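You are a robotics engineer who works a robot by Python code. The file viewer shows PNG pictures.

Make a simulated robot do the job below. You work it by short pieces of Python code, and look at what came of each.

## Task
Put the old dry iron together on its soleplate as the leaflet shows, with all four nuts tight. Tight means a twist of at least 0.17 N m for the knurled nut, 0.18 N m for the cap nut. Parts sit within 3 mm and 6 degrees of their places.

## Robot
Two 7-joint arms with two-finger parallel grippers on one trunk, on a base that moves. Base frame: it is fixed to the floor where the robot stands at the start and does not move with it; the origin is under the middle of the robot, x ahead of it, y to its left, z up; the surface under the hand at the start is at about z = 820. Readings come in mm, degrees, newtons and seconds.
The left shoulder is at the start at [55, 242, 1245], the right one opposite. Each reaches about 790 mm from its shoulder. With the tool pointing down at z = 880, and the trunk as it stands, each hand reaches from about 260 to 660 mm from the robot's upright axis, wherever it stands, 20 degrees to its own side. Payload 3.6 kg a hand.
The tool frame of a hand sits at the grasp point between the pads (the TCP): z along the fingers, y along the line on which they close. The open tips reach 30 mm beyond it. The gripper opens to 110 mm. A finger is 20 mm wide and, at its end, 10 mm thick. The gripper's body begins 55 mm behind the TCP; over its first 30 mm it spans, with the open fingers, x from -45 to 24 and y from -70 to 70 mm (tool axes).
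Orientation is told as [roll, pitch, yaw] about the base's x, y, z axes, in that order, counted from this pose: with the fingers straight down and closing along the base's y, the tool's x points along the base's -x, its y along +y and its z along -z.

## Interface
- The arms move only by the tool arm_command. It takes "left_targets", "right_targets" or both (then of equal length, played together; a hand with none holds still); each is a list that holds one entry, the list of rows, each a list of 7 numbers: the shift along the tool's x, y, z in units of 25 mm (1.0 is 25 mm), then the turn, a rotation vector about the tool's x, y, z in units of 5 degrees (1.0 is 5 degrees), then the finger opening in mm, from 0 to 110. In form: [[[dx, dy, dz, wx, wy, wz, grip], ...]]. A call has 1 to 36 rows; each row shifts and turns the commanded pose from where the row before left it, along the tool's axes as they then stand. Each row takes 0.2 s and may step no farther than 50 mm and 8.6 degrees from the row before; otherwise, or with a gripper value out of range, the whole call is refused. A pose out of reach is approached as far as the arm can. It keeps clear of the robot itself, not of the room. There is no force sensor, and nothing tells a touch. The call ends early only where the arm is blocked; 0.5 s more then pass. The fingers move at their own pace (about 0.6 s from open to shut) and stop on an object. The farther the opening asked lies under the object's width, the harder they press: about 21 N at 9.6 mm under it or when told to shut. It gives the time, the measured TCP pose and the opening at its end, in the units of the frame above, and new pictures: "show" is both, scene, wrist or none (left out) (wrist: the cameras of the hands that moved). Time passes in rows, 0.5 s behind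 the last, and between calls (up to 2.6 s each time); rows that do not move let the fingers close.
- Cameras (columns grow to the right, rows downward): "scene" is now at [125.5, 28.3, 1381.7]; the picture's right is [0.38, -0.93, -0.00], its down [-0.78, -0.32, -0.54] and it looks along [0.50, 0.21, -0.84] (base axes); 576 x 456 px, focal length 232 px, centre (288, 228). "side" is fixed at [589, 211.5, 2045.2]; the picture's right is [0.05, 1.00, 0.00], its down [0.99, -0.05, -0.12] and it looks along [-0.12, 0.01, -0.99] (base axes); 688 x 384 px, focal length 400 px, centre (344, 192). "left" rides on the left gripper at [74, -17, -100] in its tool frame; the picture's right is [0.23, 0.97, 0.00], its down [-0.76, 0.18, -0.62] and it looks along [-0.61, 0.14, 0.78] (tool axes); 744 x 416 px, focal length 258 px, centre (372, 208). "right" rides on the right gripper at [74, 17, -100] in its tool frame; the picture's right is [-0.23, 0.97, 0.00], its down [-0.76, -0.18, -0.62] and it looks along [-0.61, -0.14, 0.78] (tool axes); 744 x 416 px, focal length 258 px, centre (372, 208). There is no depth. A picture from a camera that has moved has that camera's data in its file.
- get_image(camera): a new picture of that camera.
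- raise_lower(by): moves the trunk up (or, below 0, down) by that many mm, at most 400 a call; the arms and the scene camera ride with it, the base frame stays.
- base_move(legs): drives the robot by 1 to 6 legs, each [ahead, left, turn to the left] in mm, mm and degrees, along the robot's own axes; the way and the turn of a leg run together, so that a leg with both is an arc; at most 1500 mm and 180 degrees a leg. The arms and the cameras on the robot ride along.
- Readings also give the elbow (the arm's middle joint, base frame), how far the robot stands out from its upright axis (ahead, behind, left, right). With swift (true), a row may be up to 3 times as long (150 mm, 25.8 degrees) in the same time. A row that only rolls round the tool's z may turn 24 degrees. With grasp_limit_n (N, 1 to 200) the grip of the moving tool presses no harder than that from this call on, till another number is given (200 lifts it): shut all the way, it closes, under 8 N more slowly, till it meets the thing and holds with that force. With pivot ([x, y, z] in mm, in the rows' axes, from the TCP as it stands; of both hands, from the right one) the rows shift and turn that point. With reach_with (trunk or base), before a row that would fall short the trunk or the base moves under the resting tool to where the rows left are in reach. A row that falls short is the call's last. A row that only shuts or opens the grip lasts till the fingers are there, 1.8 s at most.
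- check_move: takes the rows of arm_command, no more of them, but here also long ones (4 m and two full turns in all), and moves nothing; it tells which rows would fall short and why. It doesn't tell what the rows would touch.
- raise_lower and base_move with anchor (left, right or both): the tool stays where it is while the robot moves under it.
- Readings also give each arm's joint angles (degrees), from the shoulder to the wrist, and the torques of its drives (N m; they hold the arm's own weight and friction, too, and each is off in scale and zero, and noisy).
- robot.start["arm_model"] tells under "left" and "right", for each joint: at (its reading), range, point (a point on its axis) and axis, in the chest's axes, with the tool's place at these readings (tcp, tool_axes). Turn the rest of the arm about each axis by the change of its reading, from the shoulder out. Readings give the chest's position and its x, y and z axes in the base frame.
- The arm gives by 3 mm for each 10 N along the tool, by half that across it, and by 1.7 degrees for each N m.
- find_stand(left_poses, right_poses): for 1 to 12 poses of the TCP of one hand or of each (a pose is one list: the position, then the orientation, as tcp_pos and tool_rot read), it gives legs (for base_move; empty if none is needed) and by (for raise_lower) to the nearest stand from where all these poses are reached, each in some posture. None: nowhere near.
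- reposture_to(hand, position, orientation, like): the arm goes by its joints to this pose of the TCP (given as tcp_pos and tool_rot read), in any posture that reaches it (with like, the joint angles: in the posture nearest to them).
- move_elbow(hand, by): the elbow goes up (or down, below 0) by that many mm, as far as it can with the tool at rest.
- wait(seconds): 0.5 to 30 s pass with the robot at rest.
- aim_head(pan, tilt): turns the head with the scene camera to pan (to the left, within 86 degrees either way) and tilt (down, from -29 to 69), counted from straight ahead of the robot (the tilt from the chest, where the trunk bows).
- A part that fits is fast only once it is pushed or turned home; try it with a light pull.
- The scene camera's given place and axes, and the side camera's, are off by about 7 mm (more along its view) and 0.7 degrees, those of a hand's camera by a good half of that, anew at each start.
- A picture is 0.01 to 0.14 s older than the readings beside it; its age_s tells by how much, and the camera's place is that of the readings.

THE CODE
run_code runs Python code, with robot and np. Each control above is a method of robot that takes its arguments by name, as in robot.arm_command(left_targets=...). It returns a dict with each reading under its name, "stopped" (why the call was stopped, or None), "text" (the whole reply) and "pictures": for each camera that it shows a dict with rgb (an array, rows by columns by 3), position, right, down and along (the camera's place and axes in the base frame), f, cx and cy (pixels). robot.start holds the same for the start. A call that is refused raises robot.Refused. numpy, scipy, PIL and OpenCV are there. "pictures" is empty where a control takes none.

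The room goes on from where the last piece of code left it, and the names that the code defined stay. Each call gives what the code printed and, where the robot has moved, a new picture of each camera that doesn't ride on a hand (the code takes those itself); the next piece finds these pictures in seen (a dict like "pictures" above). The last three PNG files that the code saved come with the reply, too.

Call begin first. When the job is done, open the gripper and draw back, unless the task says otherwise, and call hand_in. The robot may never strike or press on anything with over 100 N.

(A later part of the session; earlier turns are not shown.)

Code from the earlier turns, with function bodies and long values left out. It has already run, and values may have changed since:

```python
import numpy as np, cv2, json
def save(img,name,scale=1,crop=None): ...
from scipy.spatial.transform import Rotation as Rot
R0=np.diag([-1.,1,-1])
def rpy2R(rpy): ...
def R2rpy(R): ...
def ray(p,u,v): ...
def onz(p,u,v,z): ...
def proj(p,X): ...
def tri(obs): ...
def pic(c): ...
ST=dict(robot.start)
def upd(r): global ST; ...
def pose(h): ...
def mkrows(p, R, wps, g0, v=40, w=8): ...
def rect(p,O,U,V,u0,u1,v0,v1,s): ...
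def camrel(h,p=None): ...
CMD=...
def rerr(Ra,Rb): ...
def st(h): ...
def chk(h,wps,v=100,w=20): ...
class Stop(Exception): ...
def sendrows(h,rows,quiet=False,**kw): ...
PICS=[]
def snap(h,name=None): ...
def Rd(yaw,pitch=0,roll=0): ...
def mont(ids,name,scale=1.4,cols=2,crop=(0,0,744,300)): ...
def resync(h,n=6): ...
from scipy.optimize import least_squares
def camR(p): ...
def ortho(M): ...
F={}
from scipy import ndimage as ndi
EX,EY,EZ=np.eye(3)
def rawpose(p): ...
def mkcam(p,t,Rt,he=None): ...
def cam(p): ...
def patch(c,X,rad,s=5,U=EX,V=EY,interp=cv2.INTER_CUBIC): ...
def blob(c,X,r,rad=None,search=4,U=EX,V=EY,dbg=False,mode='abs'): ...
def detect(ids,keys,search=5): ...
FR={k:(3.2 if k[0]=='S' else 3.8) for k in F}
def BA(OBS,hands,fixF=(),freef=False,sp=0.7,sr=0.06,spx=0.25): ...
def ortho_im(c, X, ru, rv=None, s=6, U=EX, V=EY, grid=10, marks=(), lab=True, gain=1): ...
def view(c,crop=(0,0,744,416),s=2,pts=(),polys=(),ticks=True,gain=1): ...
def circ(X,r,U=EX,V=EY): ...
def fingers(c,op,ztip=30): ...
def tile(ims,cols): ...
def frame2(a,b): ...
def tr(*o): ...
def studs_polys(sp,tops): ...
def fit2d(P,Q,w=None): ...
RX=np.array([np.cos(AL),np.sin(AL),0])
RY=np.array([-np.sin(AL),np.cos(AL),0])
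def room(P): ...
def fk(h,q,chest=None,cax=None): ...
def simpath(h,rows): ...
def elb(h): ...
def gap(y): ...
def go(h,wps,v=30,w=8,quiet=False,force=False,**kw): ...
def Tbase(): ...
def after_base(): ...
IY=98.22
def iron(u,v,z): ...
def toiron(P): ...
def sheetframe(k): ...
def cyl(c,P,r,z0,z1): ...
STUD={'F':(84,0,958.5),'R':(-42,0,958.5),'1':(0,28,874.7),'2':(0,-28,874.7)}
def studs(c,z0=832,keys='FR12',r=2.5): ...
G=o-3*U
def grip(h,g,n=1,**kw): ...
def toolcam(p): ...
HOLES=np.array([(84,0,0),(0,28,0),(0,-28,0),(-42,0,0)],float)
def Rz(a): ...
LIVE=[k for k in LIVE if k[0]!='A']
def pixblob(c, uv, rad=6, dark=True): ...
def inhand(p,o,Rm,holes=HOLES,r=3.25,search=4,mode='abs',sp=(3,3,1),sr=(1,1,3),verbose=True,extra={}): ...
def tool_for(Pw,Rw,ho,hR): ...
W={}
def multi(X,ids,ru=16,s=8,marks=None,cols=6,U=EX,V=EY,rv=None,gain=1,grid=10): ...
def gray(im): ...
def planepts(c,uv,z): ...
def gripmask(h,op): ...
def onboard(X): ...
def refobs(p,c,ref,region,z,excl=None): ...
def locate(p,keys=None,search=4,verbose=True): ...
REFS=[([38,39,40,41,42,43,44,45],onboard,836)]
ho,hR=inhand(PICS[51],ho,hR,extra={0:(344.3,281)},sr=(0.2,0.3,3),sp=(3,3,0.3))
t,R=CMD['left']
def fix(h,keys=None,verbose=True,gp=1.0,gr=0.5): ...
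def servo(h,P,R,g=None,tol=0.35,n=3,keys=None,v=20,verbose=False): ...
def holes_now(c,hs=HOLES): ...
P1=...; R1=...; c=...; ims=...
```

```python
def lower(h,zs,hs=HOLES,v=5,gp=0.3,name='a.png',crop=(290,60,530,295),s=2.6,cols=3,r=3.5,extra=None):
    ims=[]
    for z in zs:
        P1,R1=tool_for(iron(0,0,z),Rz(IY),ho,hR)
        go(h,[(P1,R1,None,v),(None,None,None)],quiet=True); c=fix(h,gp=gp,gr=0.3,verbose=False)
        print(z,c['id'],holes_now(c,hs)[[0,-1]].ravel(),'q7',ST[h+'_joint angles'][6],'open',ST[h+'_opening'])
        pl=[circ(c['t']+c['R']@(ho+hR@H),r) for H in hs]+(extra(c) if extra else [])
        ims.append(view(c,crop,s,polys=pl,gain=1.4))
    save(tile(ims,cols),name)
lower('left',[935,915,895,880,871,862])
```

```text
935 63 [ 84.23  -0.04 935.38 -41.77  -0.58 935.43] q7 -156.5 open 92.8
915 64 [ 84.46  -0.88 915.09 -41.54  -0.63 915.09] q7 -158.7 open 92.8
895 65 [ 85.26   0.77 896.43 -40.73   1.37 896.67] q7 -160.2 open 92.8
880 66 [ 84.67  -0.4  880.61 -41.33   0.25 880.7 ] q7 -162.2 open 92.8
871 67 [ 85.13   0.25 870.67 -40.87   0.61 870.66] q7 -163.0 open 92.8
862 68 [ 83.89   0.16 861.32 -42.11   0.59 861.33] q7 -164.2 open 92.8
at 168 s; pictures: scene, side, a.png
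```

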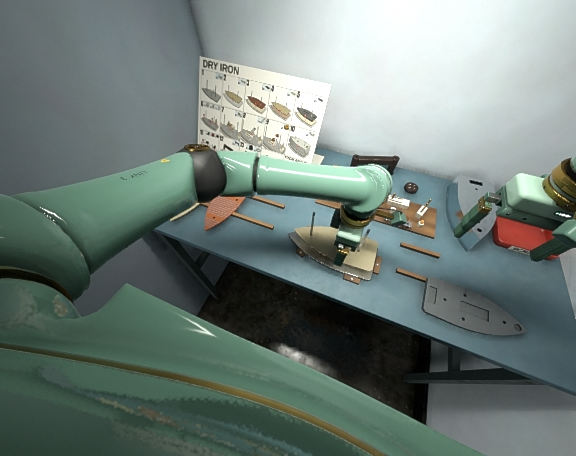

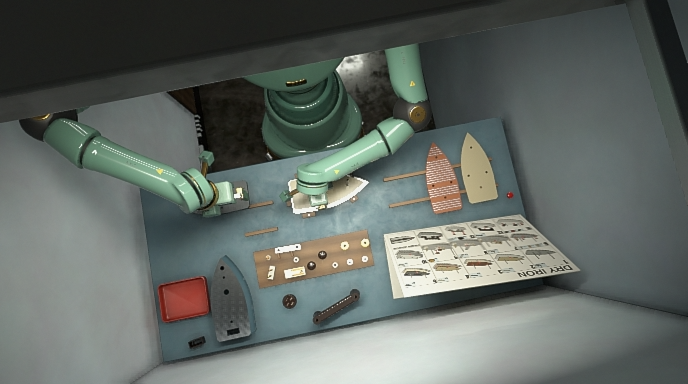

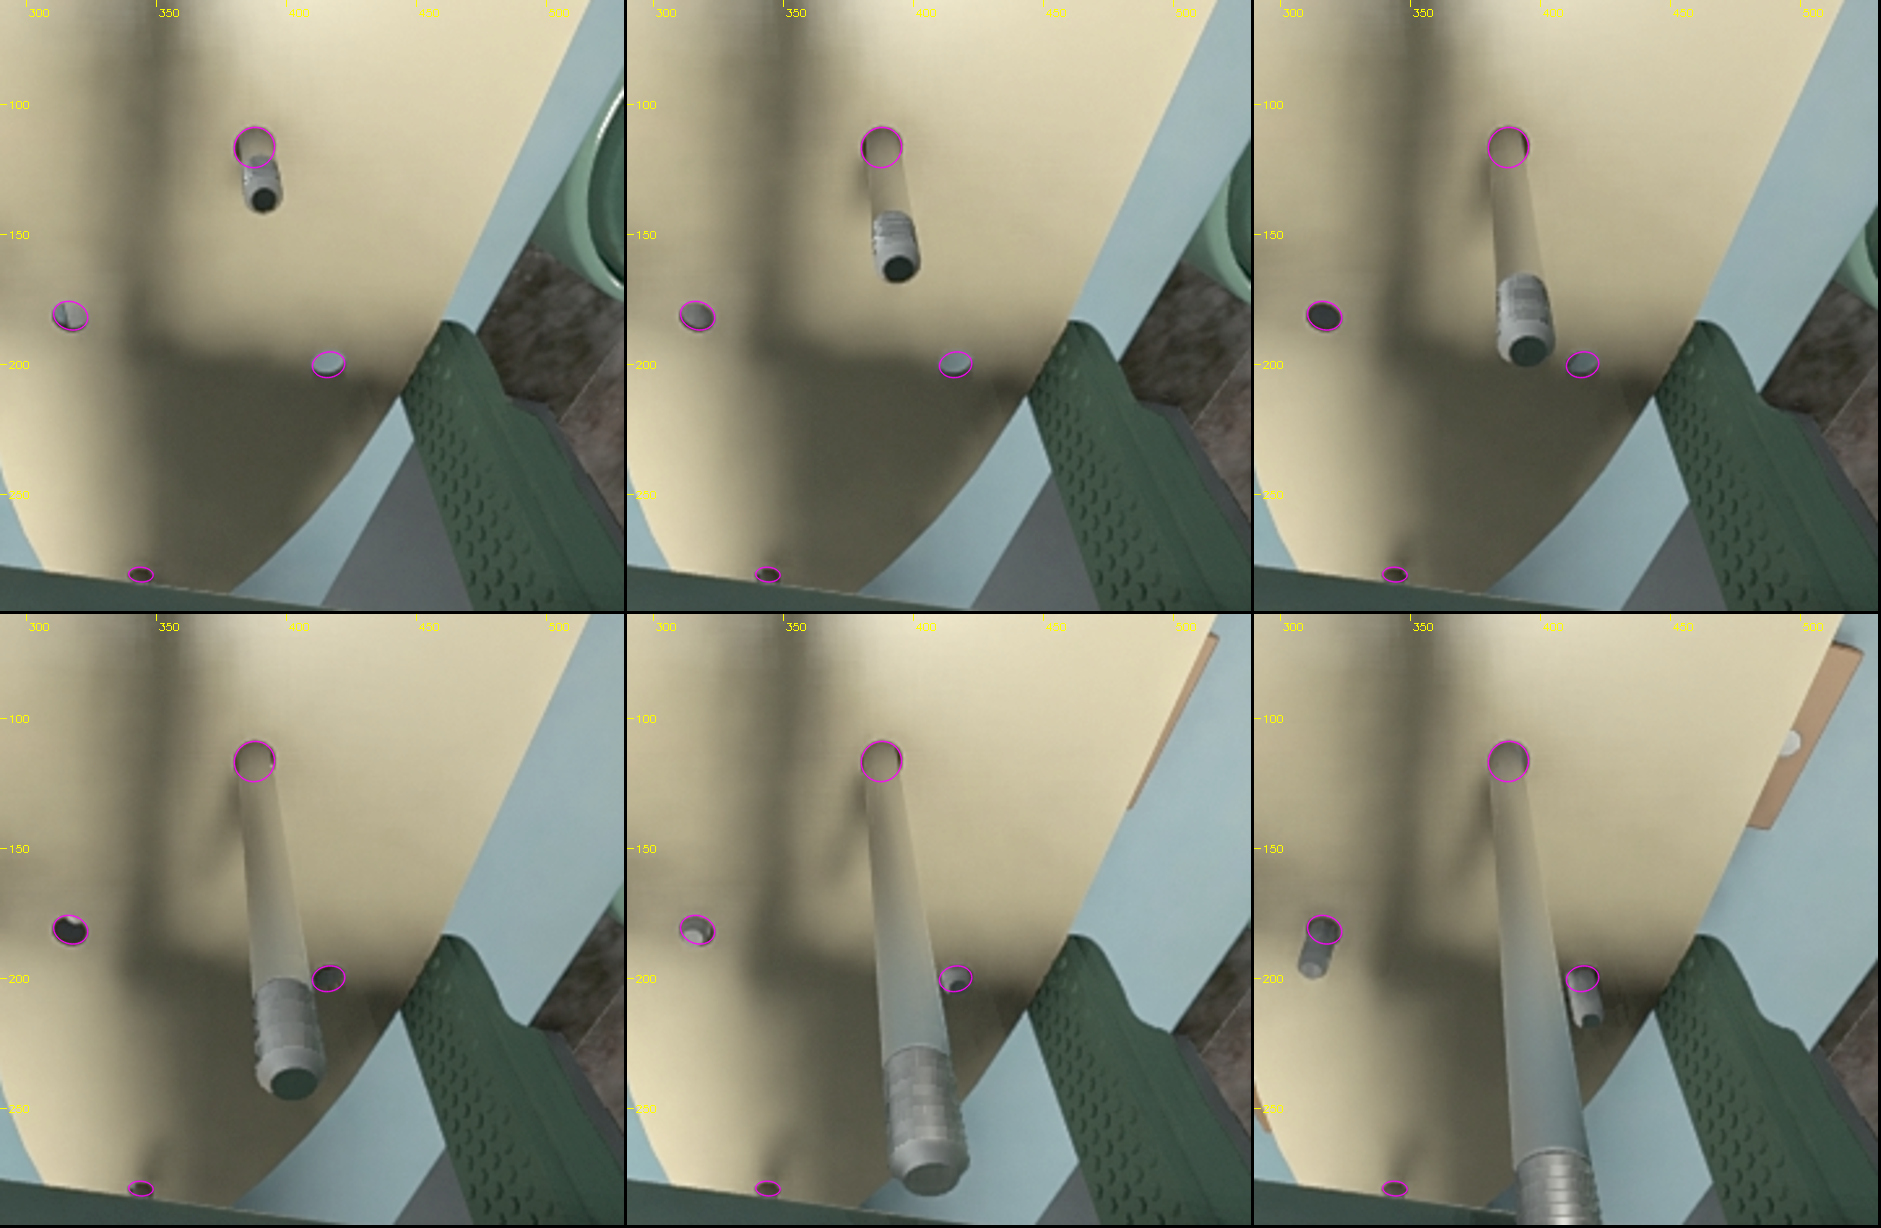

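```python
lower('left',[847,838.3],name='a.png',crop=(200,0,560,295),s=2.4)
grip('left',102,2)
c1=fix('left',gp=0.3)
go('left',[(CMD['left'][0]+[0,0,40],None,102,10),(None,None,110)]); c2=fix('left',gp=0.3)
go('left',[(iron(-3,0,1020),Rd(IY),110,20)]);c3=fix('left',gp=0.5)
save(tile([view(c,(200,0,560,295),2.4,gain=1.3) for c in (c1,c2)],2),'b.png')
```

```text
847 69 [ 83.9   -0.6  846.4  -42.1   -0.52 846.17] q7 -165.9 open 92.8
838.3 70 [ 83.9   -0.6  838.79 -42.1   -0.59 838.53] q7 -166.8 open 92.8
   grip 102 -> 102.0
  pic 71 feats ['S0', 'S4'] 6 corr [-0.97  0.69 -0.57 -0.03  0.11 -0.  ] med 0.18 | tool [433.69 135.14 862.28] [-0.34 -0.09 98.07] vs cmd [ 0.33  0.71 -0.2 ]
left t171.6 pos [433.  134.8 903.4] rot [-0.5 -0.2 98.1] open 110.0 | err [-0.45  0.16  0.99] [ 0.17 -0.07  0.01] | q [  71   11  -86   85   99 -106 -162] 
  pic 72 feats ['S0', 'S3', 'S4'] 17 corr [-0.41  0.55 -0.58 -0.    0.02 -0.03] med 0.1 | tool [433.46 134.73 902.69] [-0.53 -0.09 98.09] vs cmd [0.   0.09 0.28]
left t173.3 pos [ 433.9  136.6 1021.2] rot [ 0.  -0.2 98.5] open 110.0 | err [0.62 1.22 1.2 ] [0.2  0.03 0.28] | q [  86   12  -84   92  119 -116 -152] 
  pic 73 feats ['S0', 'S2', 'S3', 'S4'] 17 corr [-0.2   0.66 -0.07  0.    0.01  0.01] med 0.07 | tool [ 434.12  136.08 1021.34] [ 0.02 -0.11 98.56] vs cmd [0.84 0.7  1.34]
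at 173 s; pictures: scene, side, b.png
```

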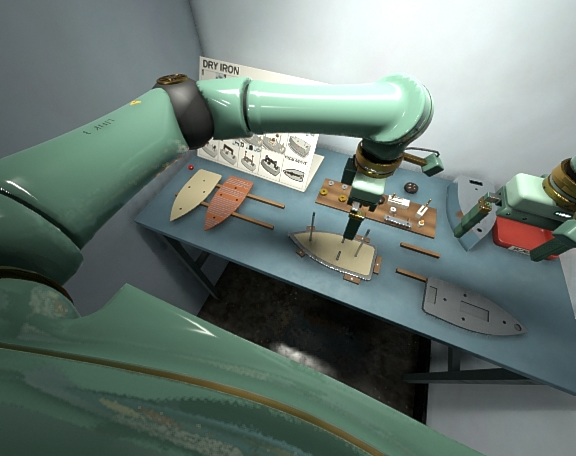

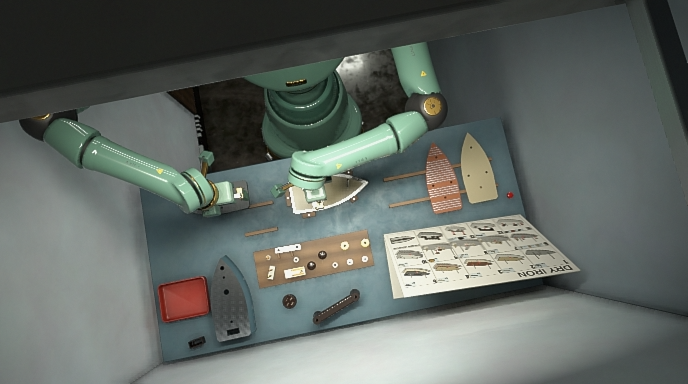

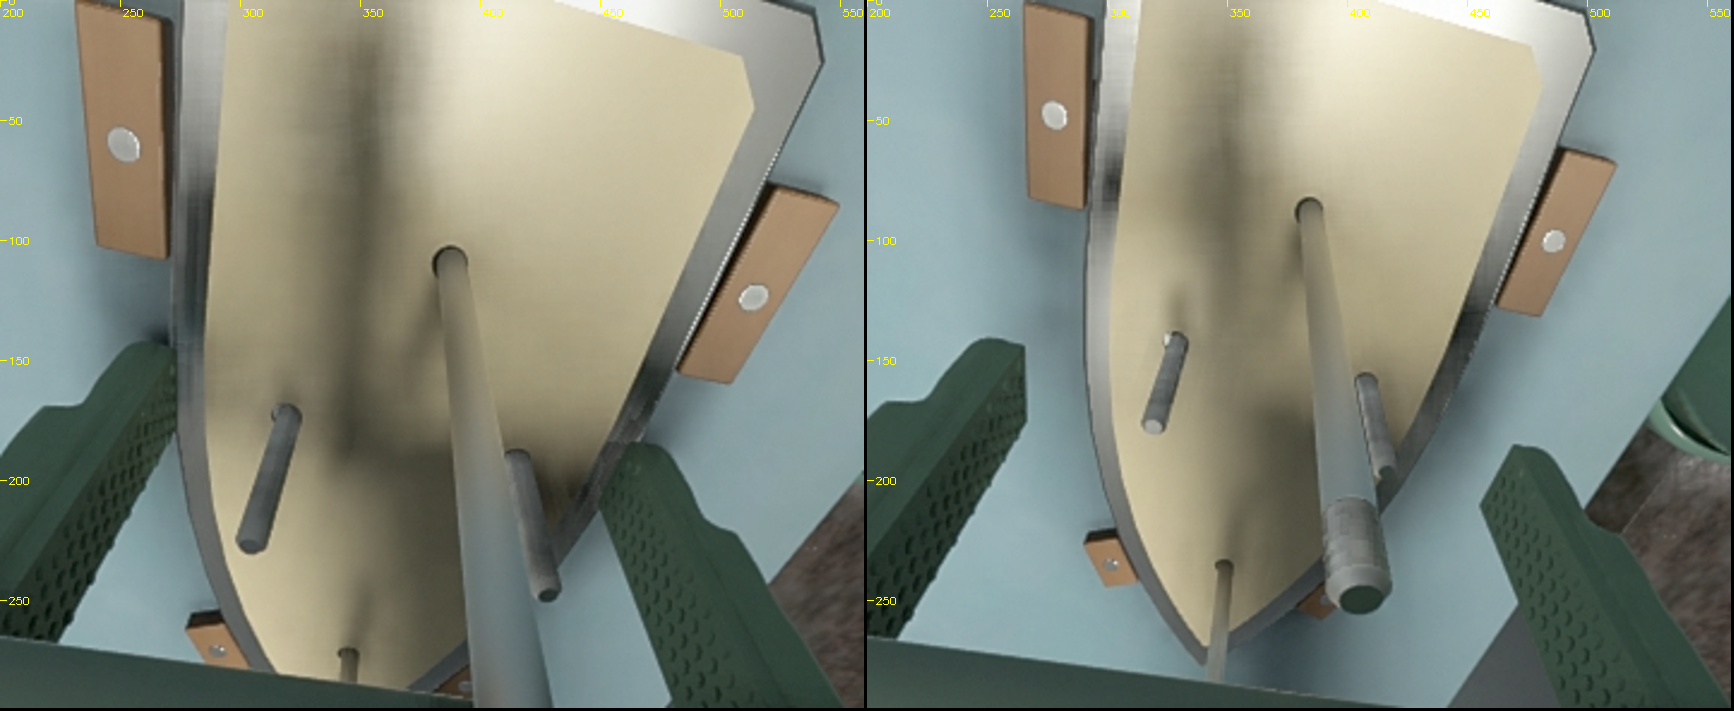

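```python
def pick_sheet(k,op):
    global ho,hR,LIVE,G
    o,th,U,_=sheetframe(k);G=o-3*U;G[2]=o[2]+24.3
    go('left',[([430,280,1020],Rd(-200),op),([G[0],G[1],1000],Rd(th),op),(G+[0,0,35],None,op)]);print(elb('left'))
    c=servo('left',G+[0,0,25],Rd(th),tol=0.8,n=2)
    go('left',[(G,Rd(th),op,6),(None,None,op)]); c=fix('left',gp=0.5)
    ho,hR=c['R'].T@(o-c['t']),c['R'].T@Rz(th); print(ho)
    save(view(c,(150,0,600,300),3,polys=fingers(c,op)+[circ(F[k+str(i)],3.5) for i in range(4)]),'a.png')
pick_sheet('B',103)
```

```text
left t177.8 pos [432.1 508.  894.4] rot [   0.    -0.2 -171.8] open 102.9 | err [-0.04 -1.8  -0.29] [-0.03  0.2   0.19] | q [  75   55  -88   83  105  -87 -125] 
[ 245.54  551.31 1173.6 ]
   servo 74 [ 0.3  -2.31 -0.51] [0.   0.07 0.12]
   servo 75 [-0.37 -0.43  0.3 ] [-0.04  0.05  0.12]
left t180.2 pos [432.5 511.  859. ] rot [   0.    -0.2 -171.9] open 102.9 | err [ 0.36  1.2  -0.69] [-0.03  0.2   0.09] | q [  71   53  -88   79  102  -83 -129] 
  pic 76 feats ['B0', 'B2', 'B3', 'C2', 'C3'] 0 corr [-0.8   0.2   0.27 -0.01 -0.05 -0.02] med 0.13 | tool [432.49 510.36 859.31] [   0.02   -0.1  -171.87] vs cmd [ 0.35  0.56 -0.38]
[-3.39  0.49 23.93]
at 180 s; pictures: scene, side, a.png
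```

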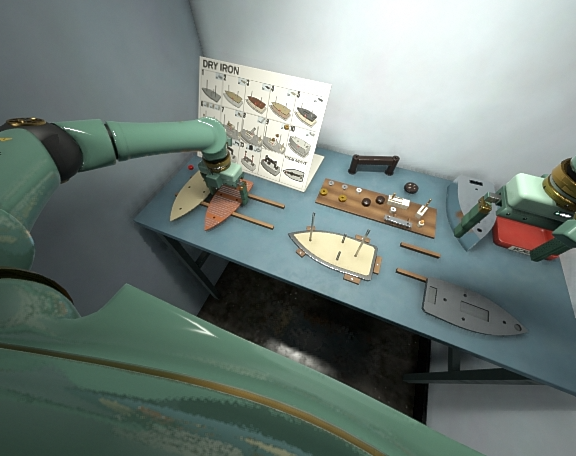

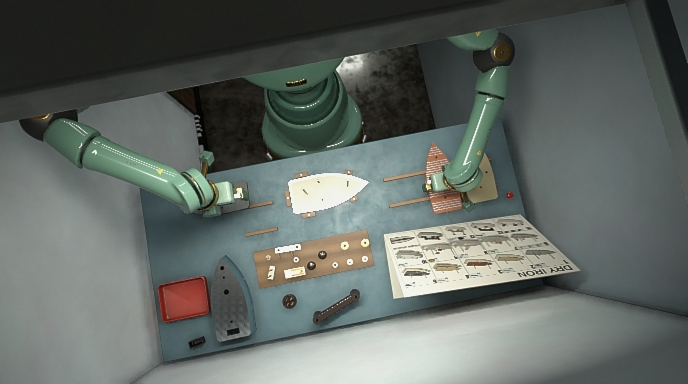

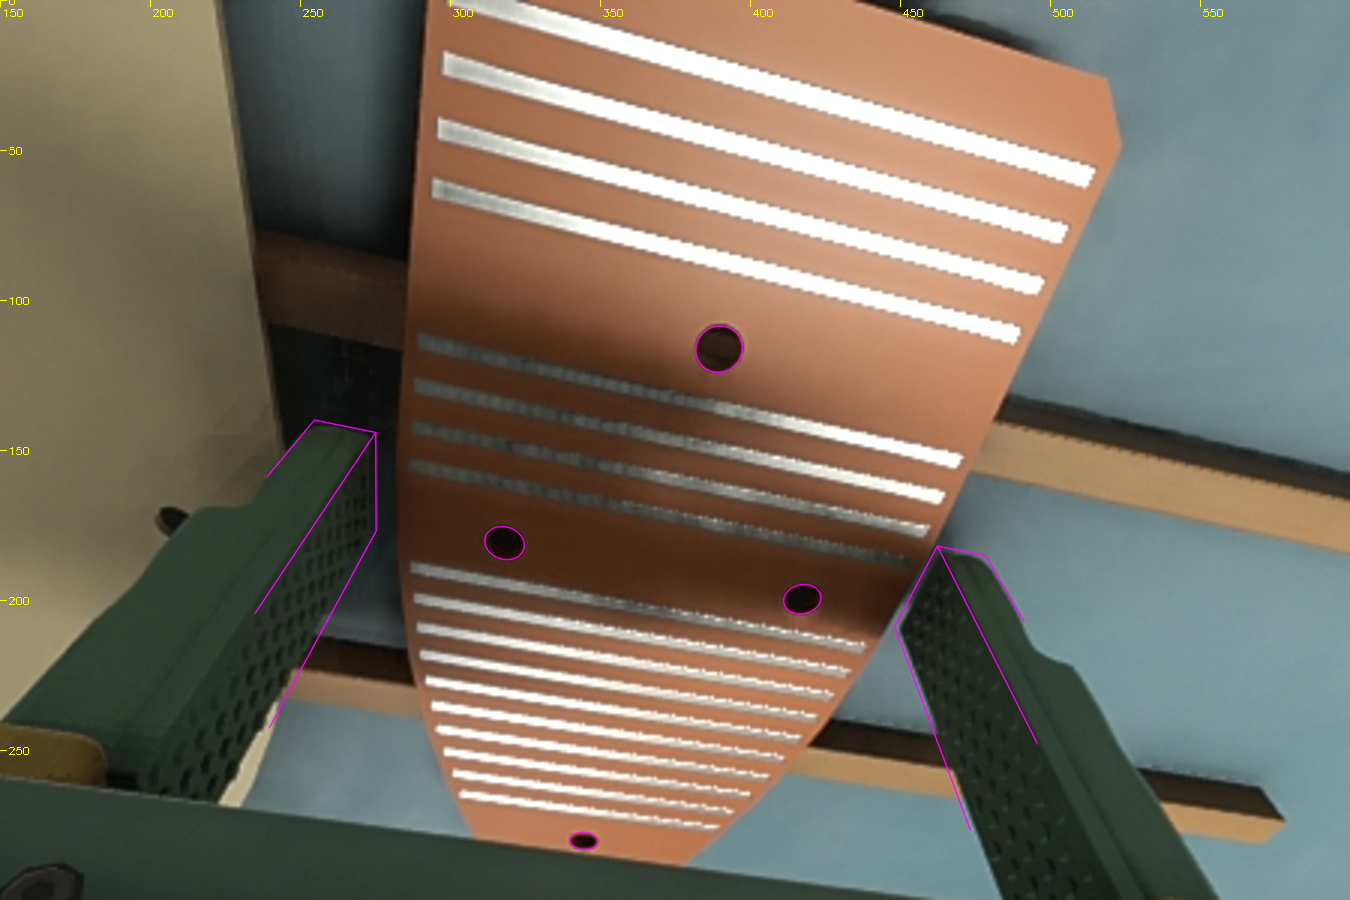

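```python
def fronthole(p,uv0):
    x0,y0=int(uv0[0])-9,int(uv0[1])-7
    im=p['rgb'][y0:y0+14,x0:x0+19].astype(float)
    im=cv2.resize(im,None,fx=8,fy=8,interpolation=cv2.INTER_CUBIC)
    Y,X=np.mgrid[:im.shape[0],:im.shape[1]]; Xp=x0+(X+.5)/8;Yp=y0+(Y+.5)/8
    ok=Yp<279.5+(Xp-307)*0.123-0.6
    bg=np.median(im[ok&(np.hypot((Xp-uv0[0])/6.5,(Yp-uv0[1])/4.5)>1)],0)
    d=np.linalg.norm(im-bg,axis=2)*ok
    near=np.hypot((Xp-uv0[0])/4,(Yp-uv0[1])/2.5)<1
    lab,n=ndi.label(d>0.45*np.percentile(d[near],85)); k=np.bincount(lab[near&(lab>0)]).argmax(); m=ndi.binary_fill_holes(lab==k)
    return np.array([Xp[m].mean(),Yp[m].mean()])
def sheet_inhand(p,tight=True):
    c=toolcam(p); fh=fronthole(p,proj(c,ho+hR@HOLES[0])); print('   front hole',fh)
    return inhand(p,ho,hR,extra={0:fh},r=3.4,sr=(0.2,0.3,3),sp=(3,3,0.3))
def take_sheet(k):
    global ho,hR,LIVE
    sheet_inhand(PICS[-1])
    grip('left',98);grip('left',84,2)
    LIVE=[q for q in LIVE if q[0]!=k]
    ho,hR=sheet_inhand(snap('left'))
    go('left',[(G+[0,0,15],None,None,5),(G+[0,0,60],None,None,15)])
    p=snap('left');sheet_inhand(p)
    c=toolcam(p)
    save(view(c,(200,0,560,300),3,polys=[circ(ho+hR@H,3.5,hR[:,0],hR[:,1]) for H in HOLES]),'a.png')
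def hover(h='left',z=966):
    P1,R1=tool_for(iron(0,0,z),Rz(IY),ho,hR);print(P1,R2rpy(R1))
    go(h,[([G[0],G[1],1020],None,None,25),([430,280,1020],Rd(-205),None,20),(P1+[0,0,25],R1,None,20)],w=6)
    fix(h,gp=1,gr=0.7)
    c=servo(h,P1,R1,verbose=True,n=2,v=8,tol=0.6)
    print(holes_now(c))
    save(view(c,(290,80,450,295),5,polys=[circ(c['t']+c['R']@(ho+hR@H),3.5) for H in HOLES]+[(q,(0,255,0)) for q in studs(c,950,'FR')],gain=1.4),'b.png')
take_sheet('B'); hover()
```

```text
front hole [344.61 280.49]
   inhand [0, 2, 3] o [-3.46  0.51 24.03] rpy [ 0.02  0.12 -0.12] rms 0.09
   grip 98 -> 98.0
   grip 84 -> 93.1
   front hole [344.4  281.13]
   inhand [0, 2, 3] o [-3.11 -0.06 23.88] rpy [ 0.02 -0.23  0.16] rms 0.13
left t183.7 pos [432.6 510.5 919.6] rot [   0.     0.2 -171.8] open 93.1 | err [ 0.46  0.7  -0.09] [ 0.05 -0.25  0.13] | q [  78   57  -89   86  108  -90 -123] 
   front hole [344.46 281.16]
   inhand [0] o [-3.38 -0.03 23.88] rpy [ 0.02 -0.23  0.2 ] rms 0.0
[433.2  135.35 989.89] [-0.02  0.23 98.06]
left t189.5 pos [ 430.1  136.6 1015.2] rot [-0.2  0.4 97.9] open 93.1 | err [-3.1   1.25  0.31] [-0.15 -0.2  -0.16] | q [  85   13  -83   93  118 -115 -153] 
  pic 79 feats [] 17 corr [-0.6  -0.03 -0.32  0.    0.01 -0.  ] med 0.09 | tool [ 430.55  136.02 1014.73] [-0.23  0.5  97.83] vs cmd [-2.65  0.67 -0.17]
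  pic 80 feats ['S3'] 18 corr [-0.2   0.56 -0.84  0.    0.03 -0.01] med 0.08 | tool [433.51 135.94 990.52] [ 0.15  0.   97.86] vs cmd [0.31 0.59 0.63]
   servo 80 [0.31 0.59 0.63] [ 0.2  0.2 -0.2]
  pic 81 feats [] 18 corr [-0.4   0.58 -0.03  0.    0.    0.01] med 0.08 | tool [433.39 134.88 989.85] [ 0.12 -0.03 97.89] vs cmd [ 0.19 -0.47 -0.04]
   servo 81 [ 0.19 -0.47 -0.04] [ 0.24  0.18 -0.17]
[[ 83.61  -0.32 966.35]
 [ -0.3   27.93 966.04]
 [ -0.47 -28.07 965.91]
 [-42.39   0.05 965.79]]
at 191 s; pictures: scene, side, a.png, b.png
```

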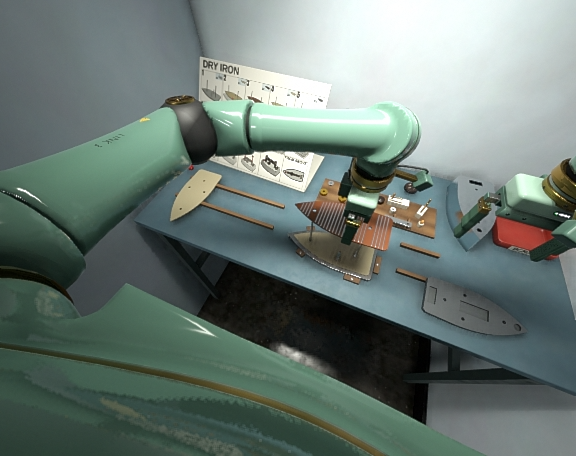

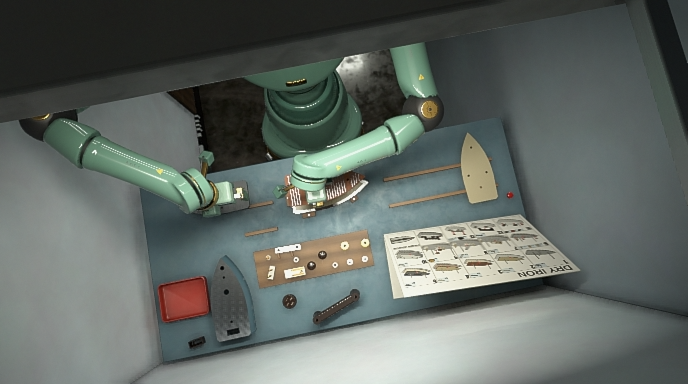

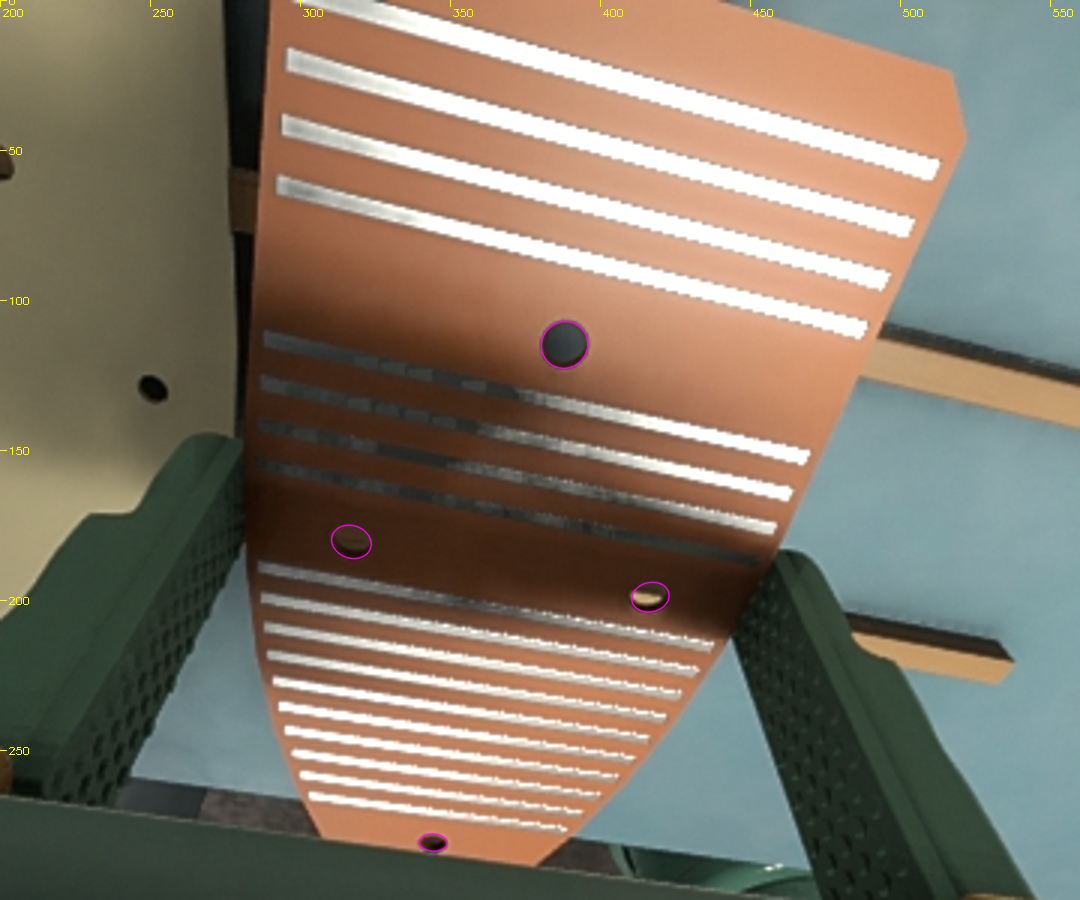

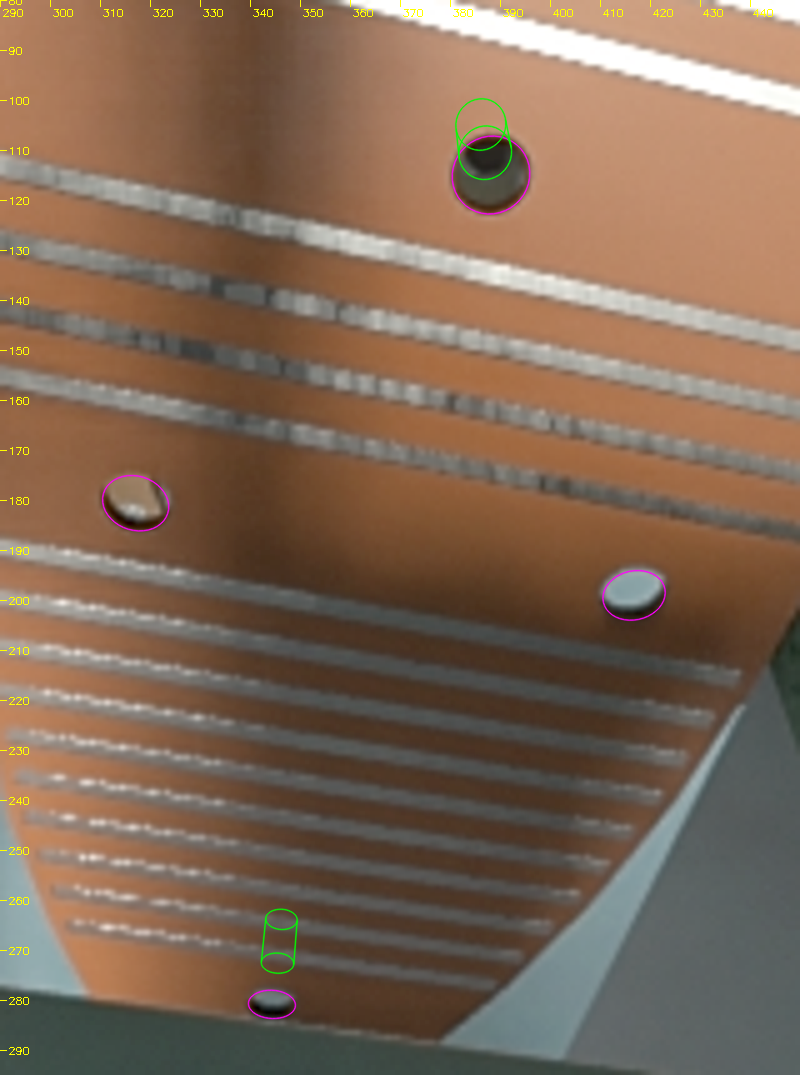

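```python
lower('left',[958,952],v=2,crop=(300,90,440,295),s=5,cols=2)
```

```text
958 82 [ 84.1    0.86 957.5  -41.9    0.09 958.11] q7 -155.0 open 93.1
952 83 [ 84.17   1.3  951.44 -41.83   0.54 952.03] q7 -155.4 open 93.1
at 193 s; pictures: scene, side, a.png
```

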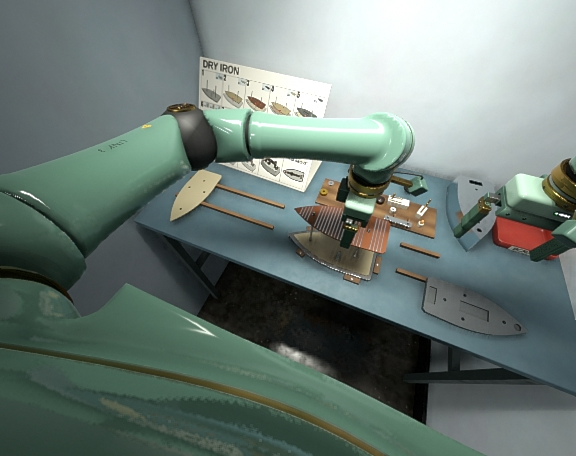

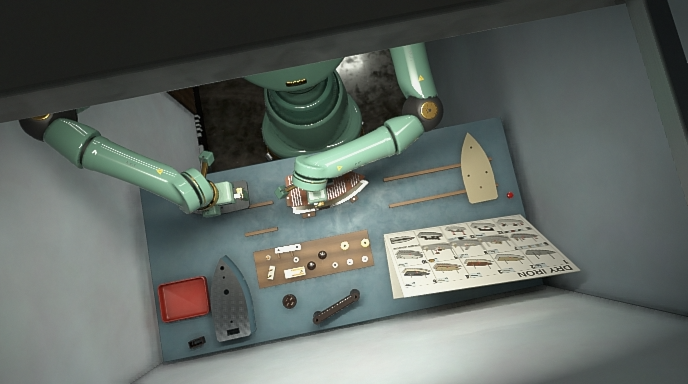

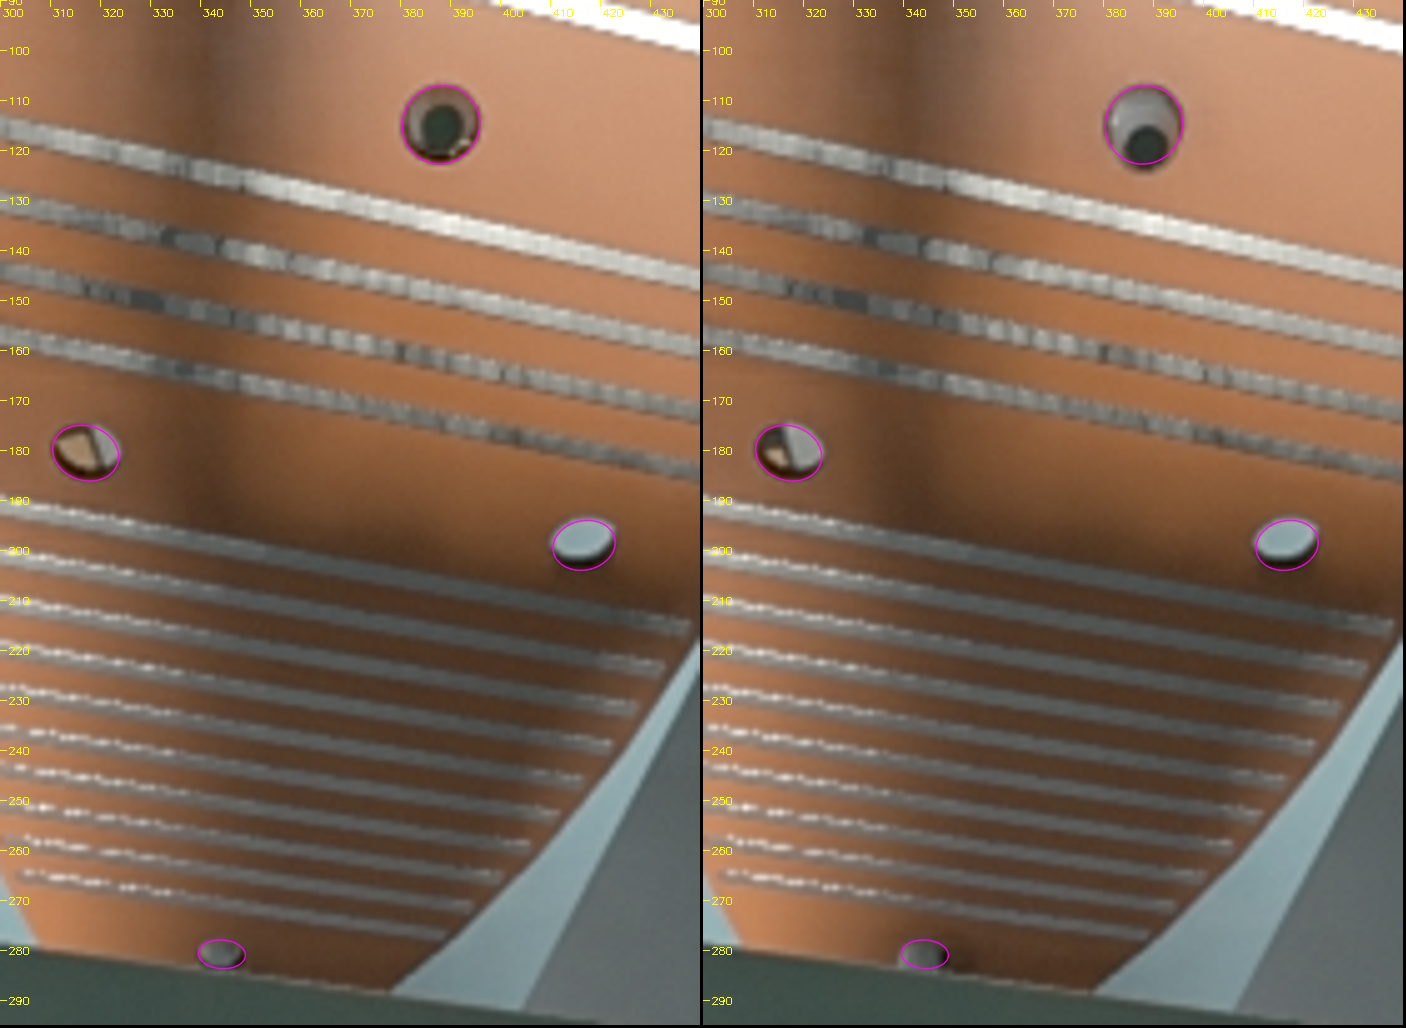

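```python
CMD['left'][1]=Rz(0.15)@CMD['left'][1]
lower('left',[930,905,882,871,860,846])
```

```text
930 84 [ 84.61   0.2  929.46 -41.39   0.47 929.66] q7 -157.5 open 93.1
905 85 [ 84.19  -0.19 905.84 -41.81   0.03 905.12] q7 -159.8 open 93.1
882 86 [ 84.4   -0.43 882.01 -41.6   -0.03 881.29] q7 -162.3 open 93.1
871 87 [ 83.91  -0.08 871.07 -42.09   0.26 871.1 ] q7 -163.6 open 93.1
860 88 [ 84.64  -0.68 860.73 -41.36  -0.4  860.66] q7 -164.8 open 93.1
846 89 [ 84.77  -0.51 846.5  -41.23  -0.15 846.46] q7 -166.6 open 93.1
at 200 s; pictures: scene, side, a.png
```

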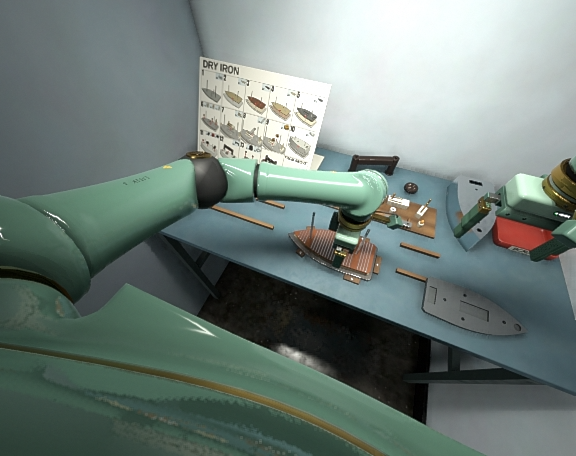

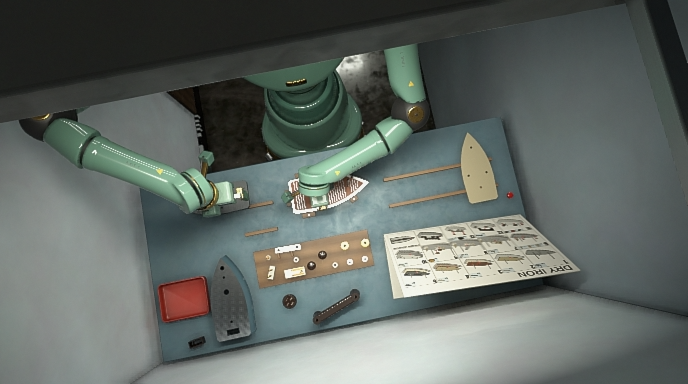

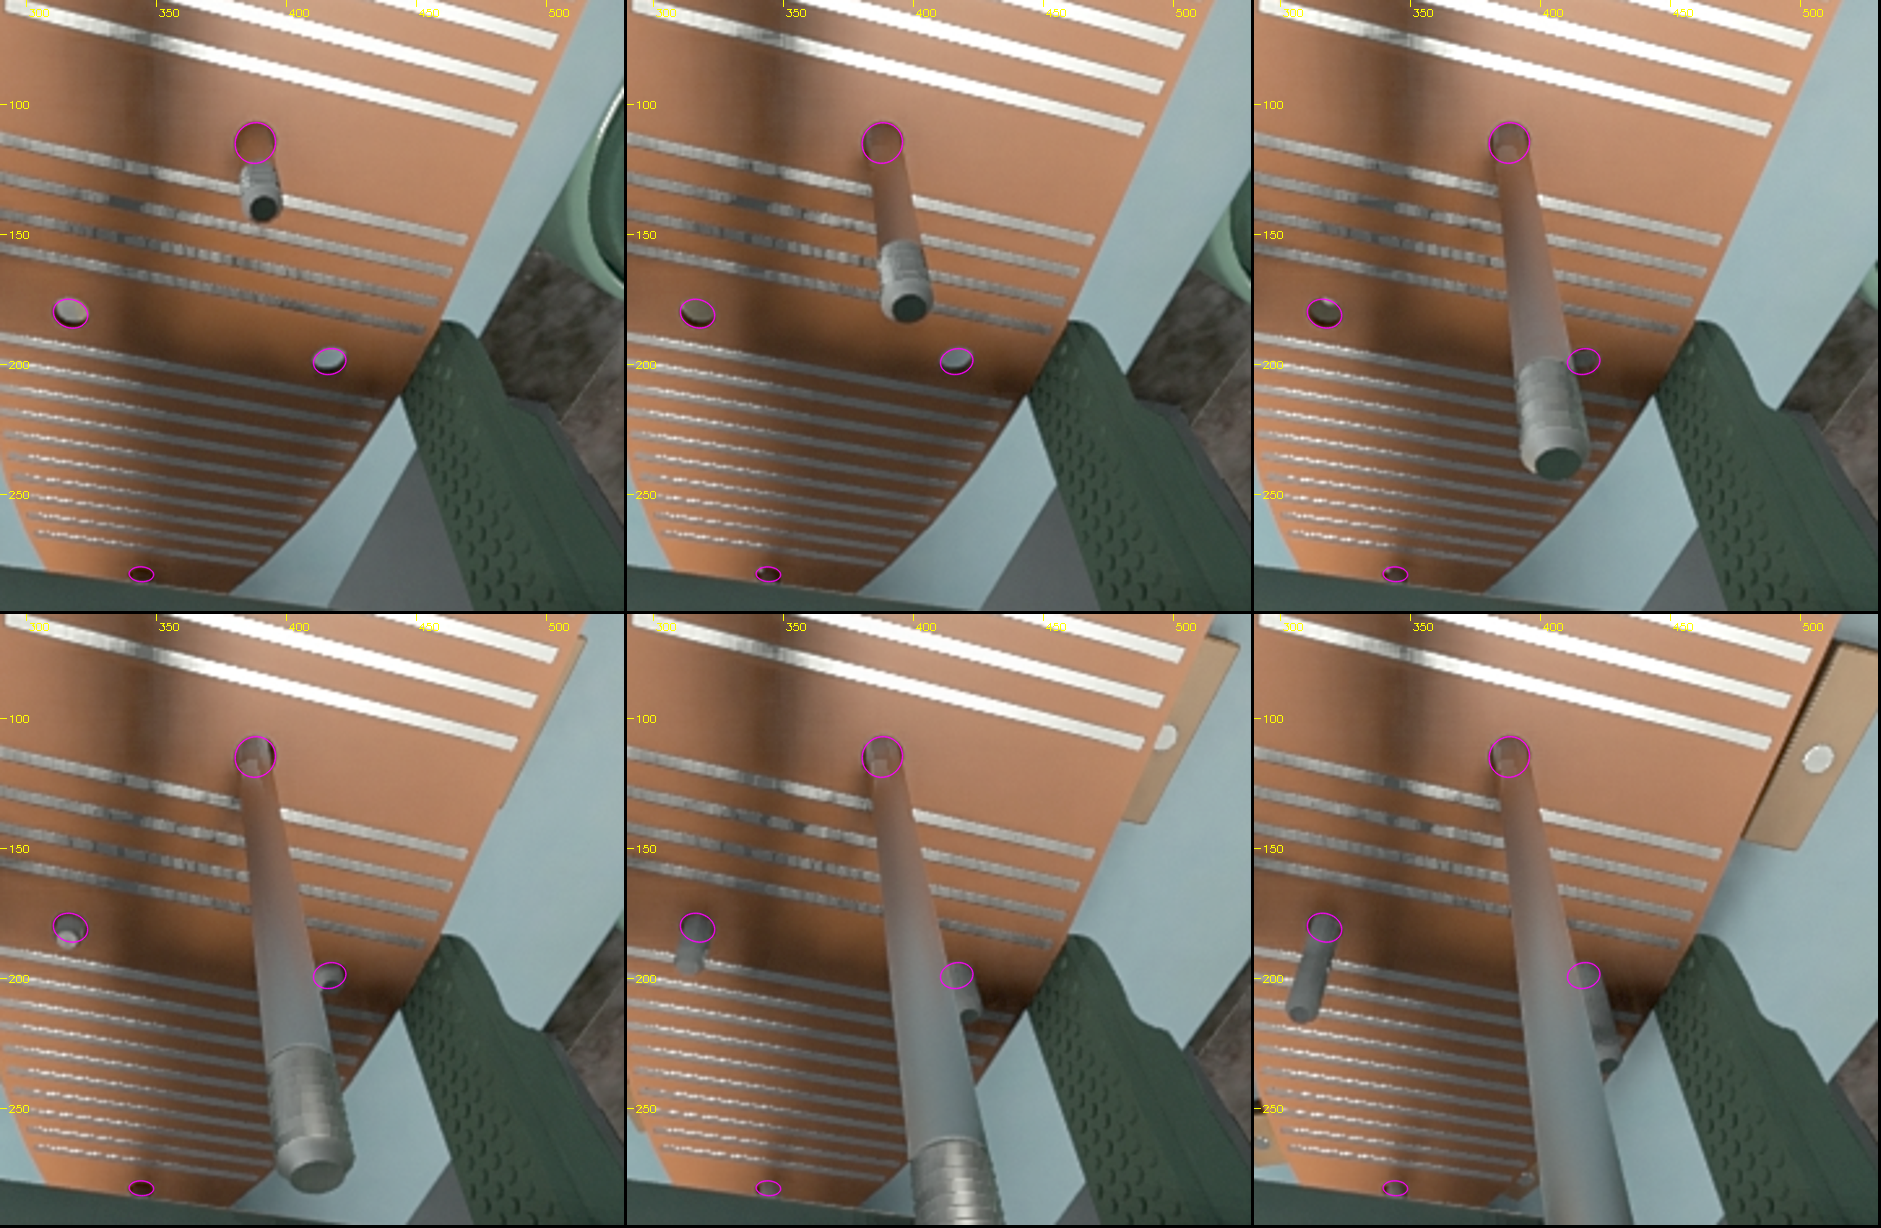

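```python
def release_sheet(z):
    lower('left',[z],name='c.png')
    grip('left',102,2)
    c1=fix('left',gp=0.3,verbose=False)
    go('left',[(CMD['left'][0]+[0,0,40],None,102,10),(None,None,110)],quiet=True); c2=fix('left',gp=0.3,verbose=False)
    go('left',[(iron(-3,0,1020),Rd(IY),110,20)])
    save(tile([view(c,(200,0,560,295),2.4,gain=1.3) for c in (c1,c2)],2),'b.png')
release_sheet(839)
pick_sheet('C',104)
```

```text
839 90 [ 84.98  -0.27 838.95 -41.02   0.12 838.93] q7 -167.5 open 93.1
   grip 102 -> 101.9
left t204.9 pos [ 433.7  136.1 1020.7] rot [ 0.  -0.1 98.4] open 110.0 | err [0.42 0.72 0.7 ] [0.1  0.01 0.18] | q [  86   12  -84   92  119 -116 -152] 
left t210.3 pos [402.3 617.4 894. ] rot [  -0.3   -0.1 -171.4] open 104.2 | err [-4.31 -2.82  0.55] [0.28 0.14 0.29] | q [  73   63  -86   73  109  -84 -144] 
[ 216.24  577.26 1180.2 ]
   servo 93 [-2.69 -1.71  0.41] [0.24 0.06 0.24]
   servo 94 [ 0.31  0.45 -0.35] [0.24 0.11 0.24]
left t212.7 pos [405.8 620.9 859.7] rot [   0.1    0.2 -171.4] open 104.2 | err [-0.81  0.68  1.25] [-0.07 -0.21  0.29] | q [  69   59  -86   66  108  -80 -149] 
  pic 95 feats ['C0', 'C2', 'C3'] 0 corr [-0.06  0.06 -0.26  0.   -0.   -0.  ] med 0.15 | tool [407.31 620.5  859.07] [   0.13    0.21 -171.43] vs cmd [0.7  0.28 0.62]
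[-3.82  0.1  24.91]
at 213 s; pictures: scene, side, c.png, b.png, a.png
```

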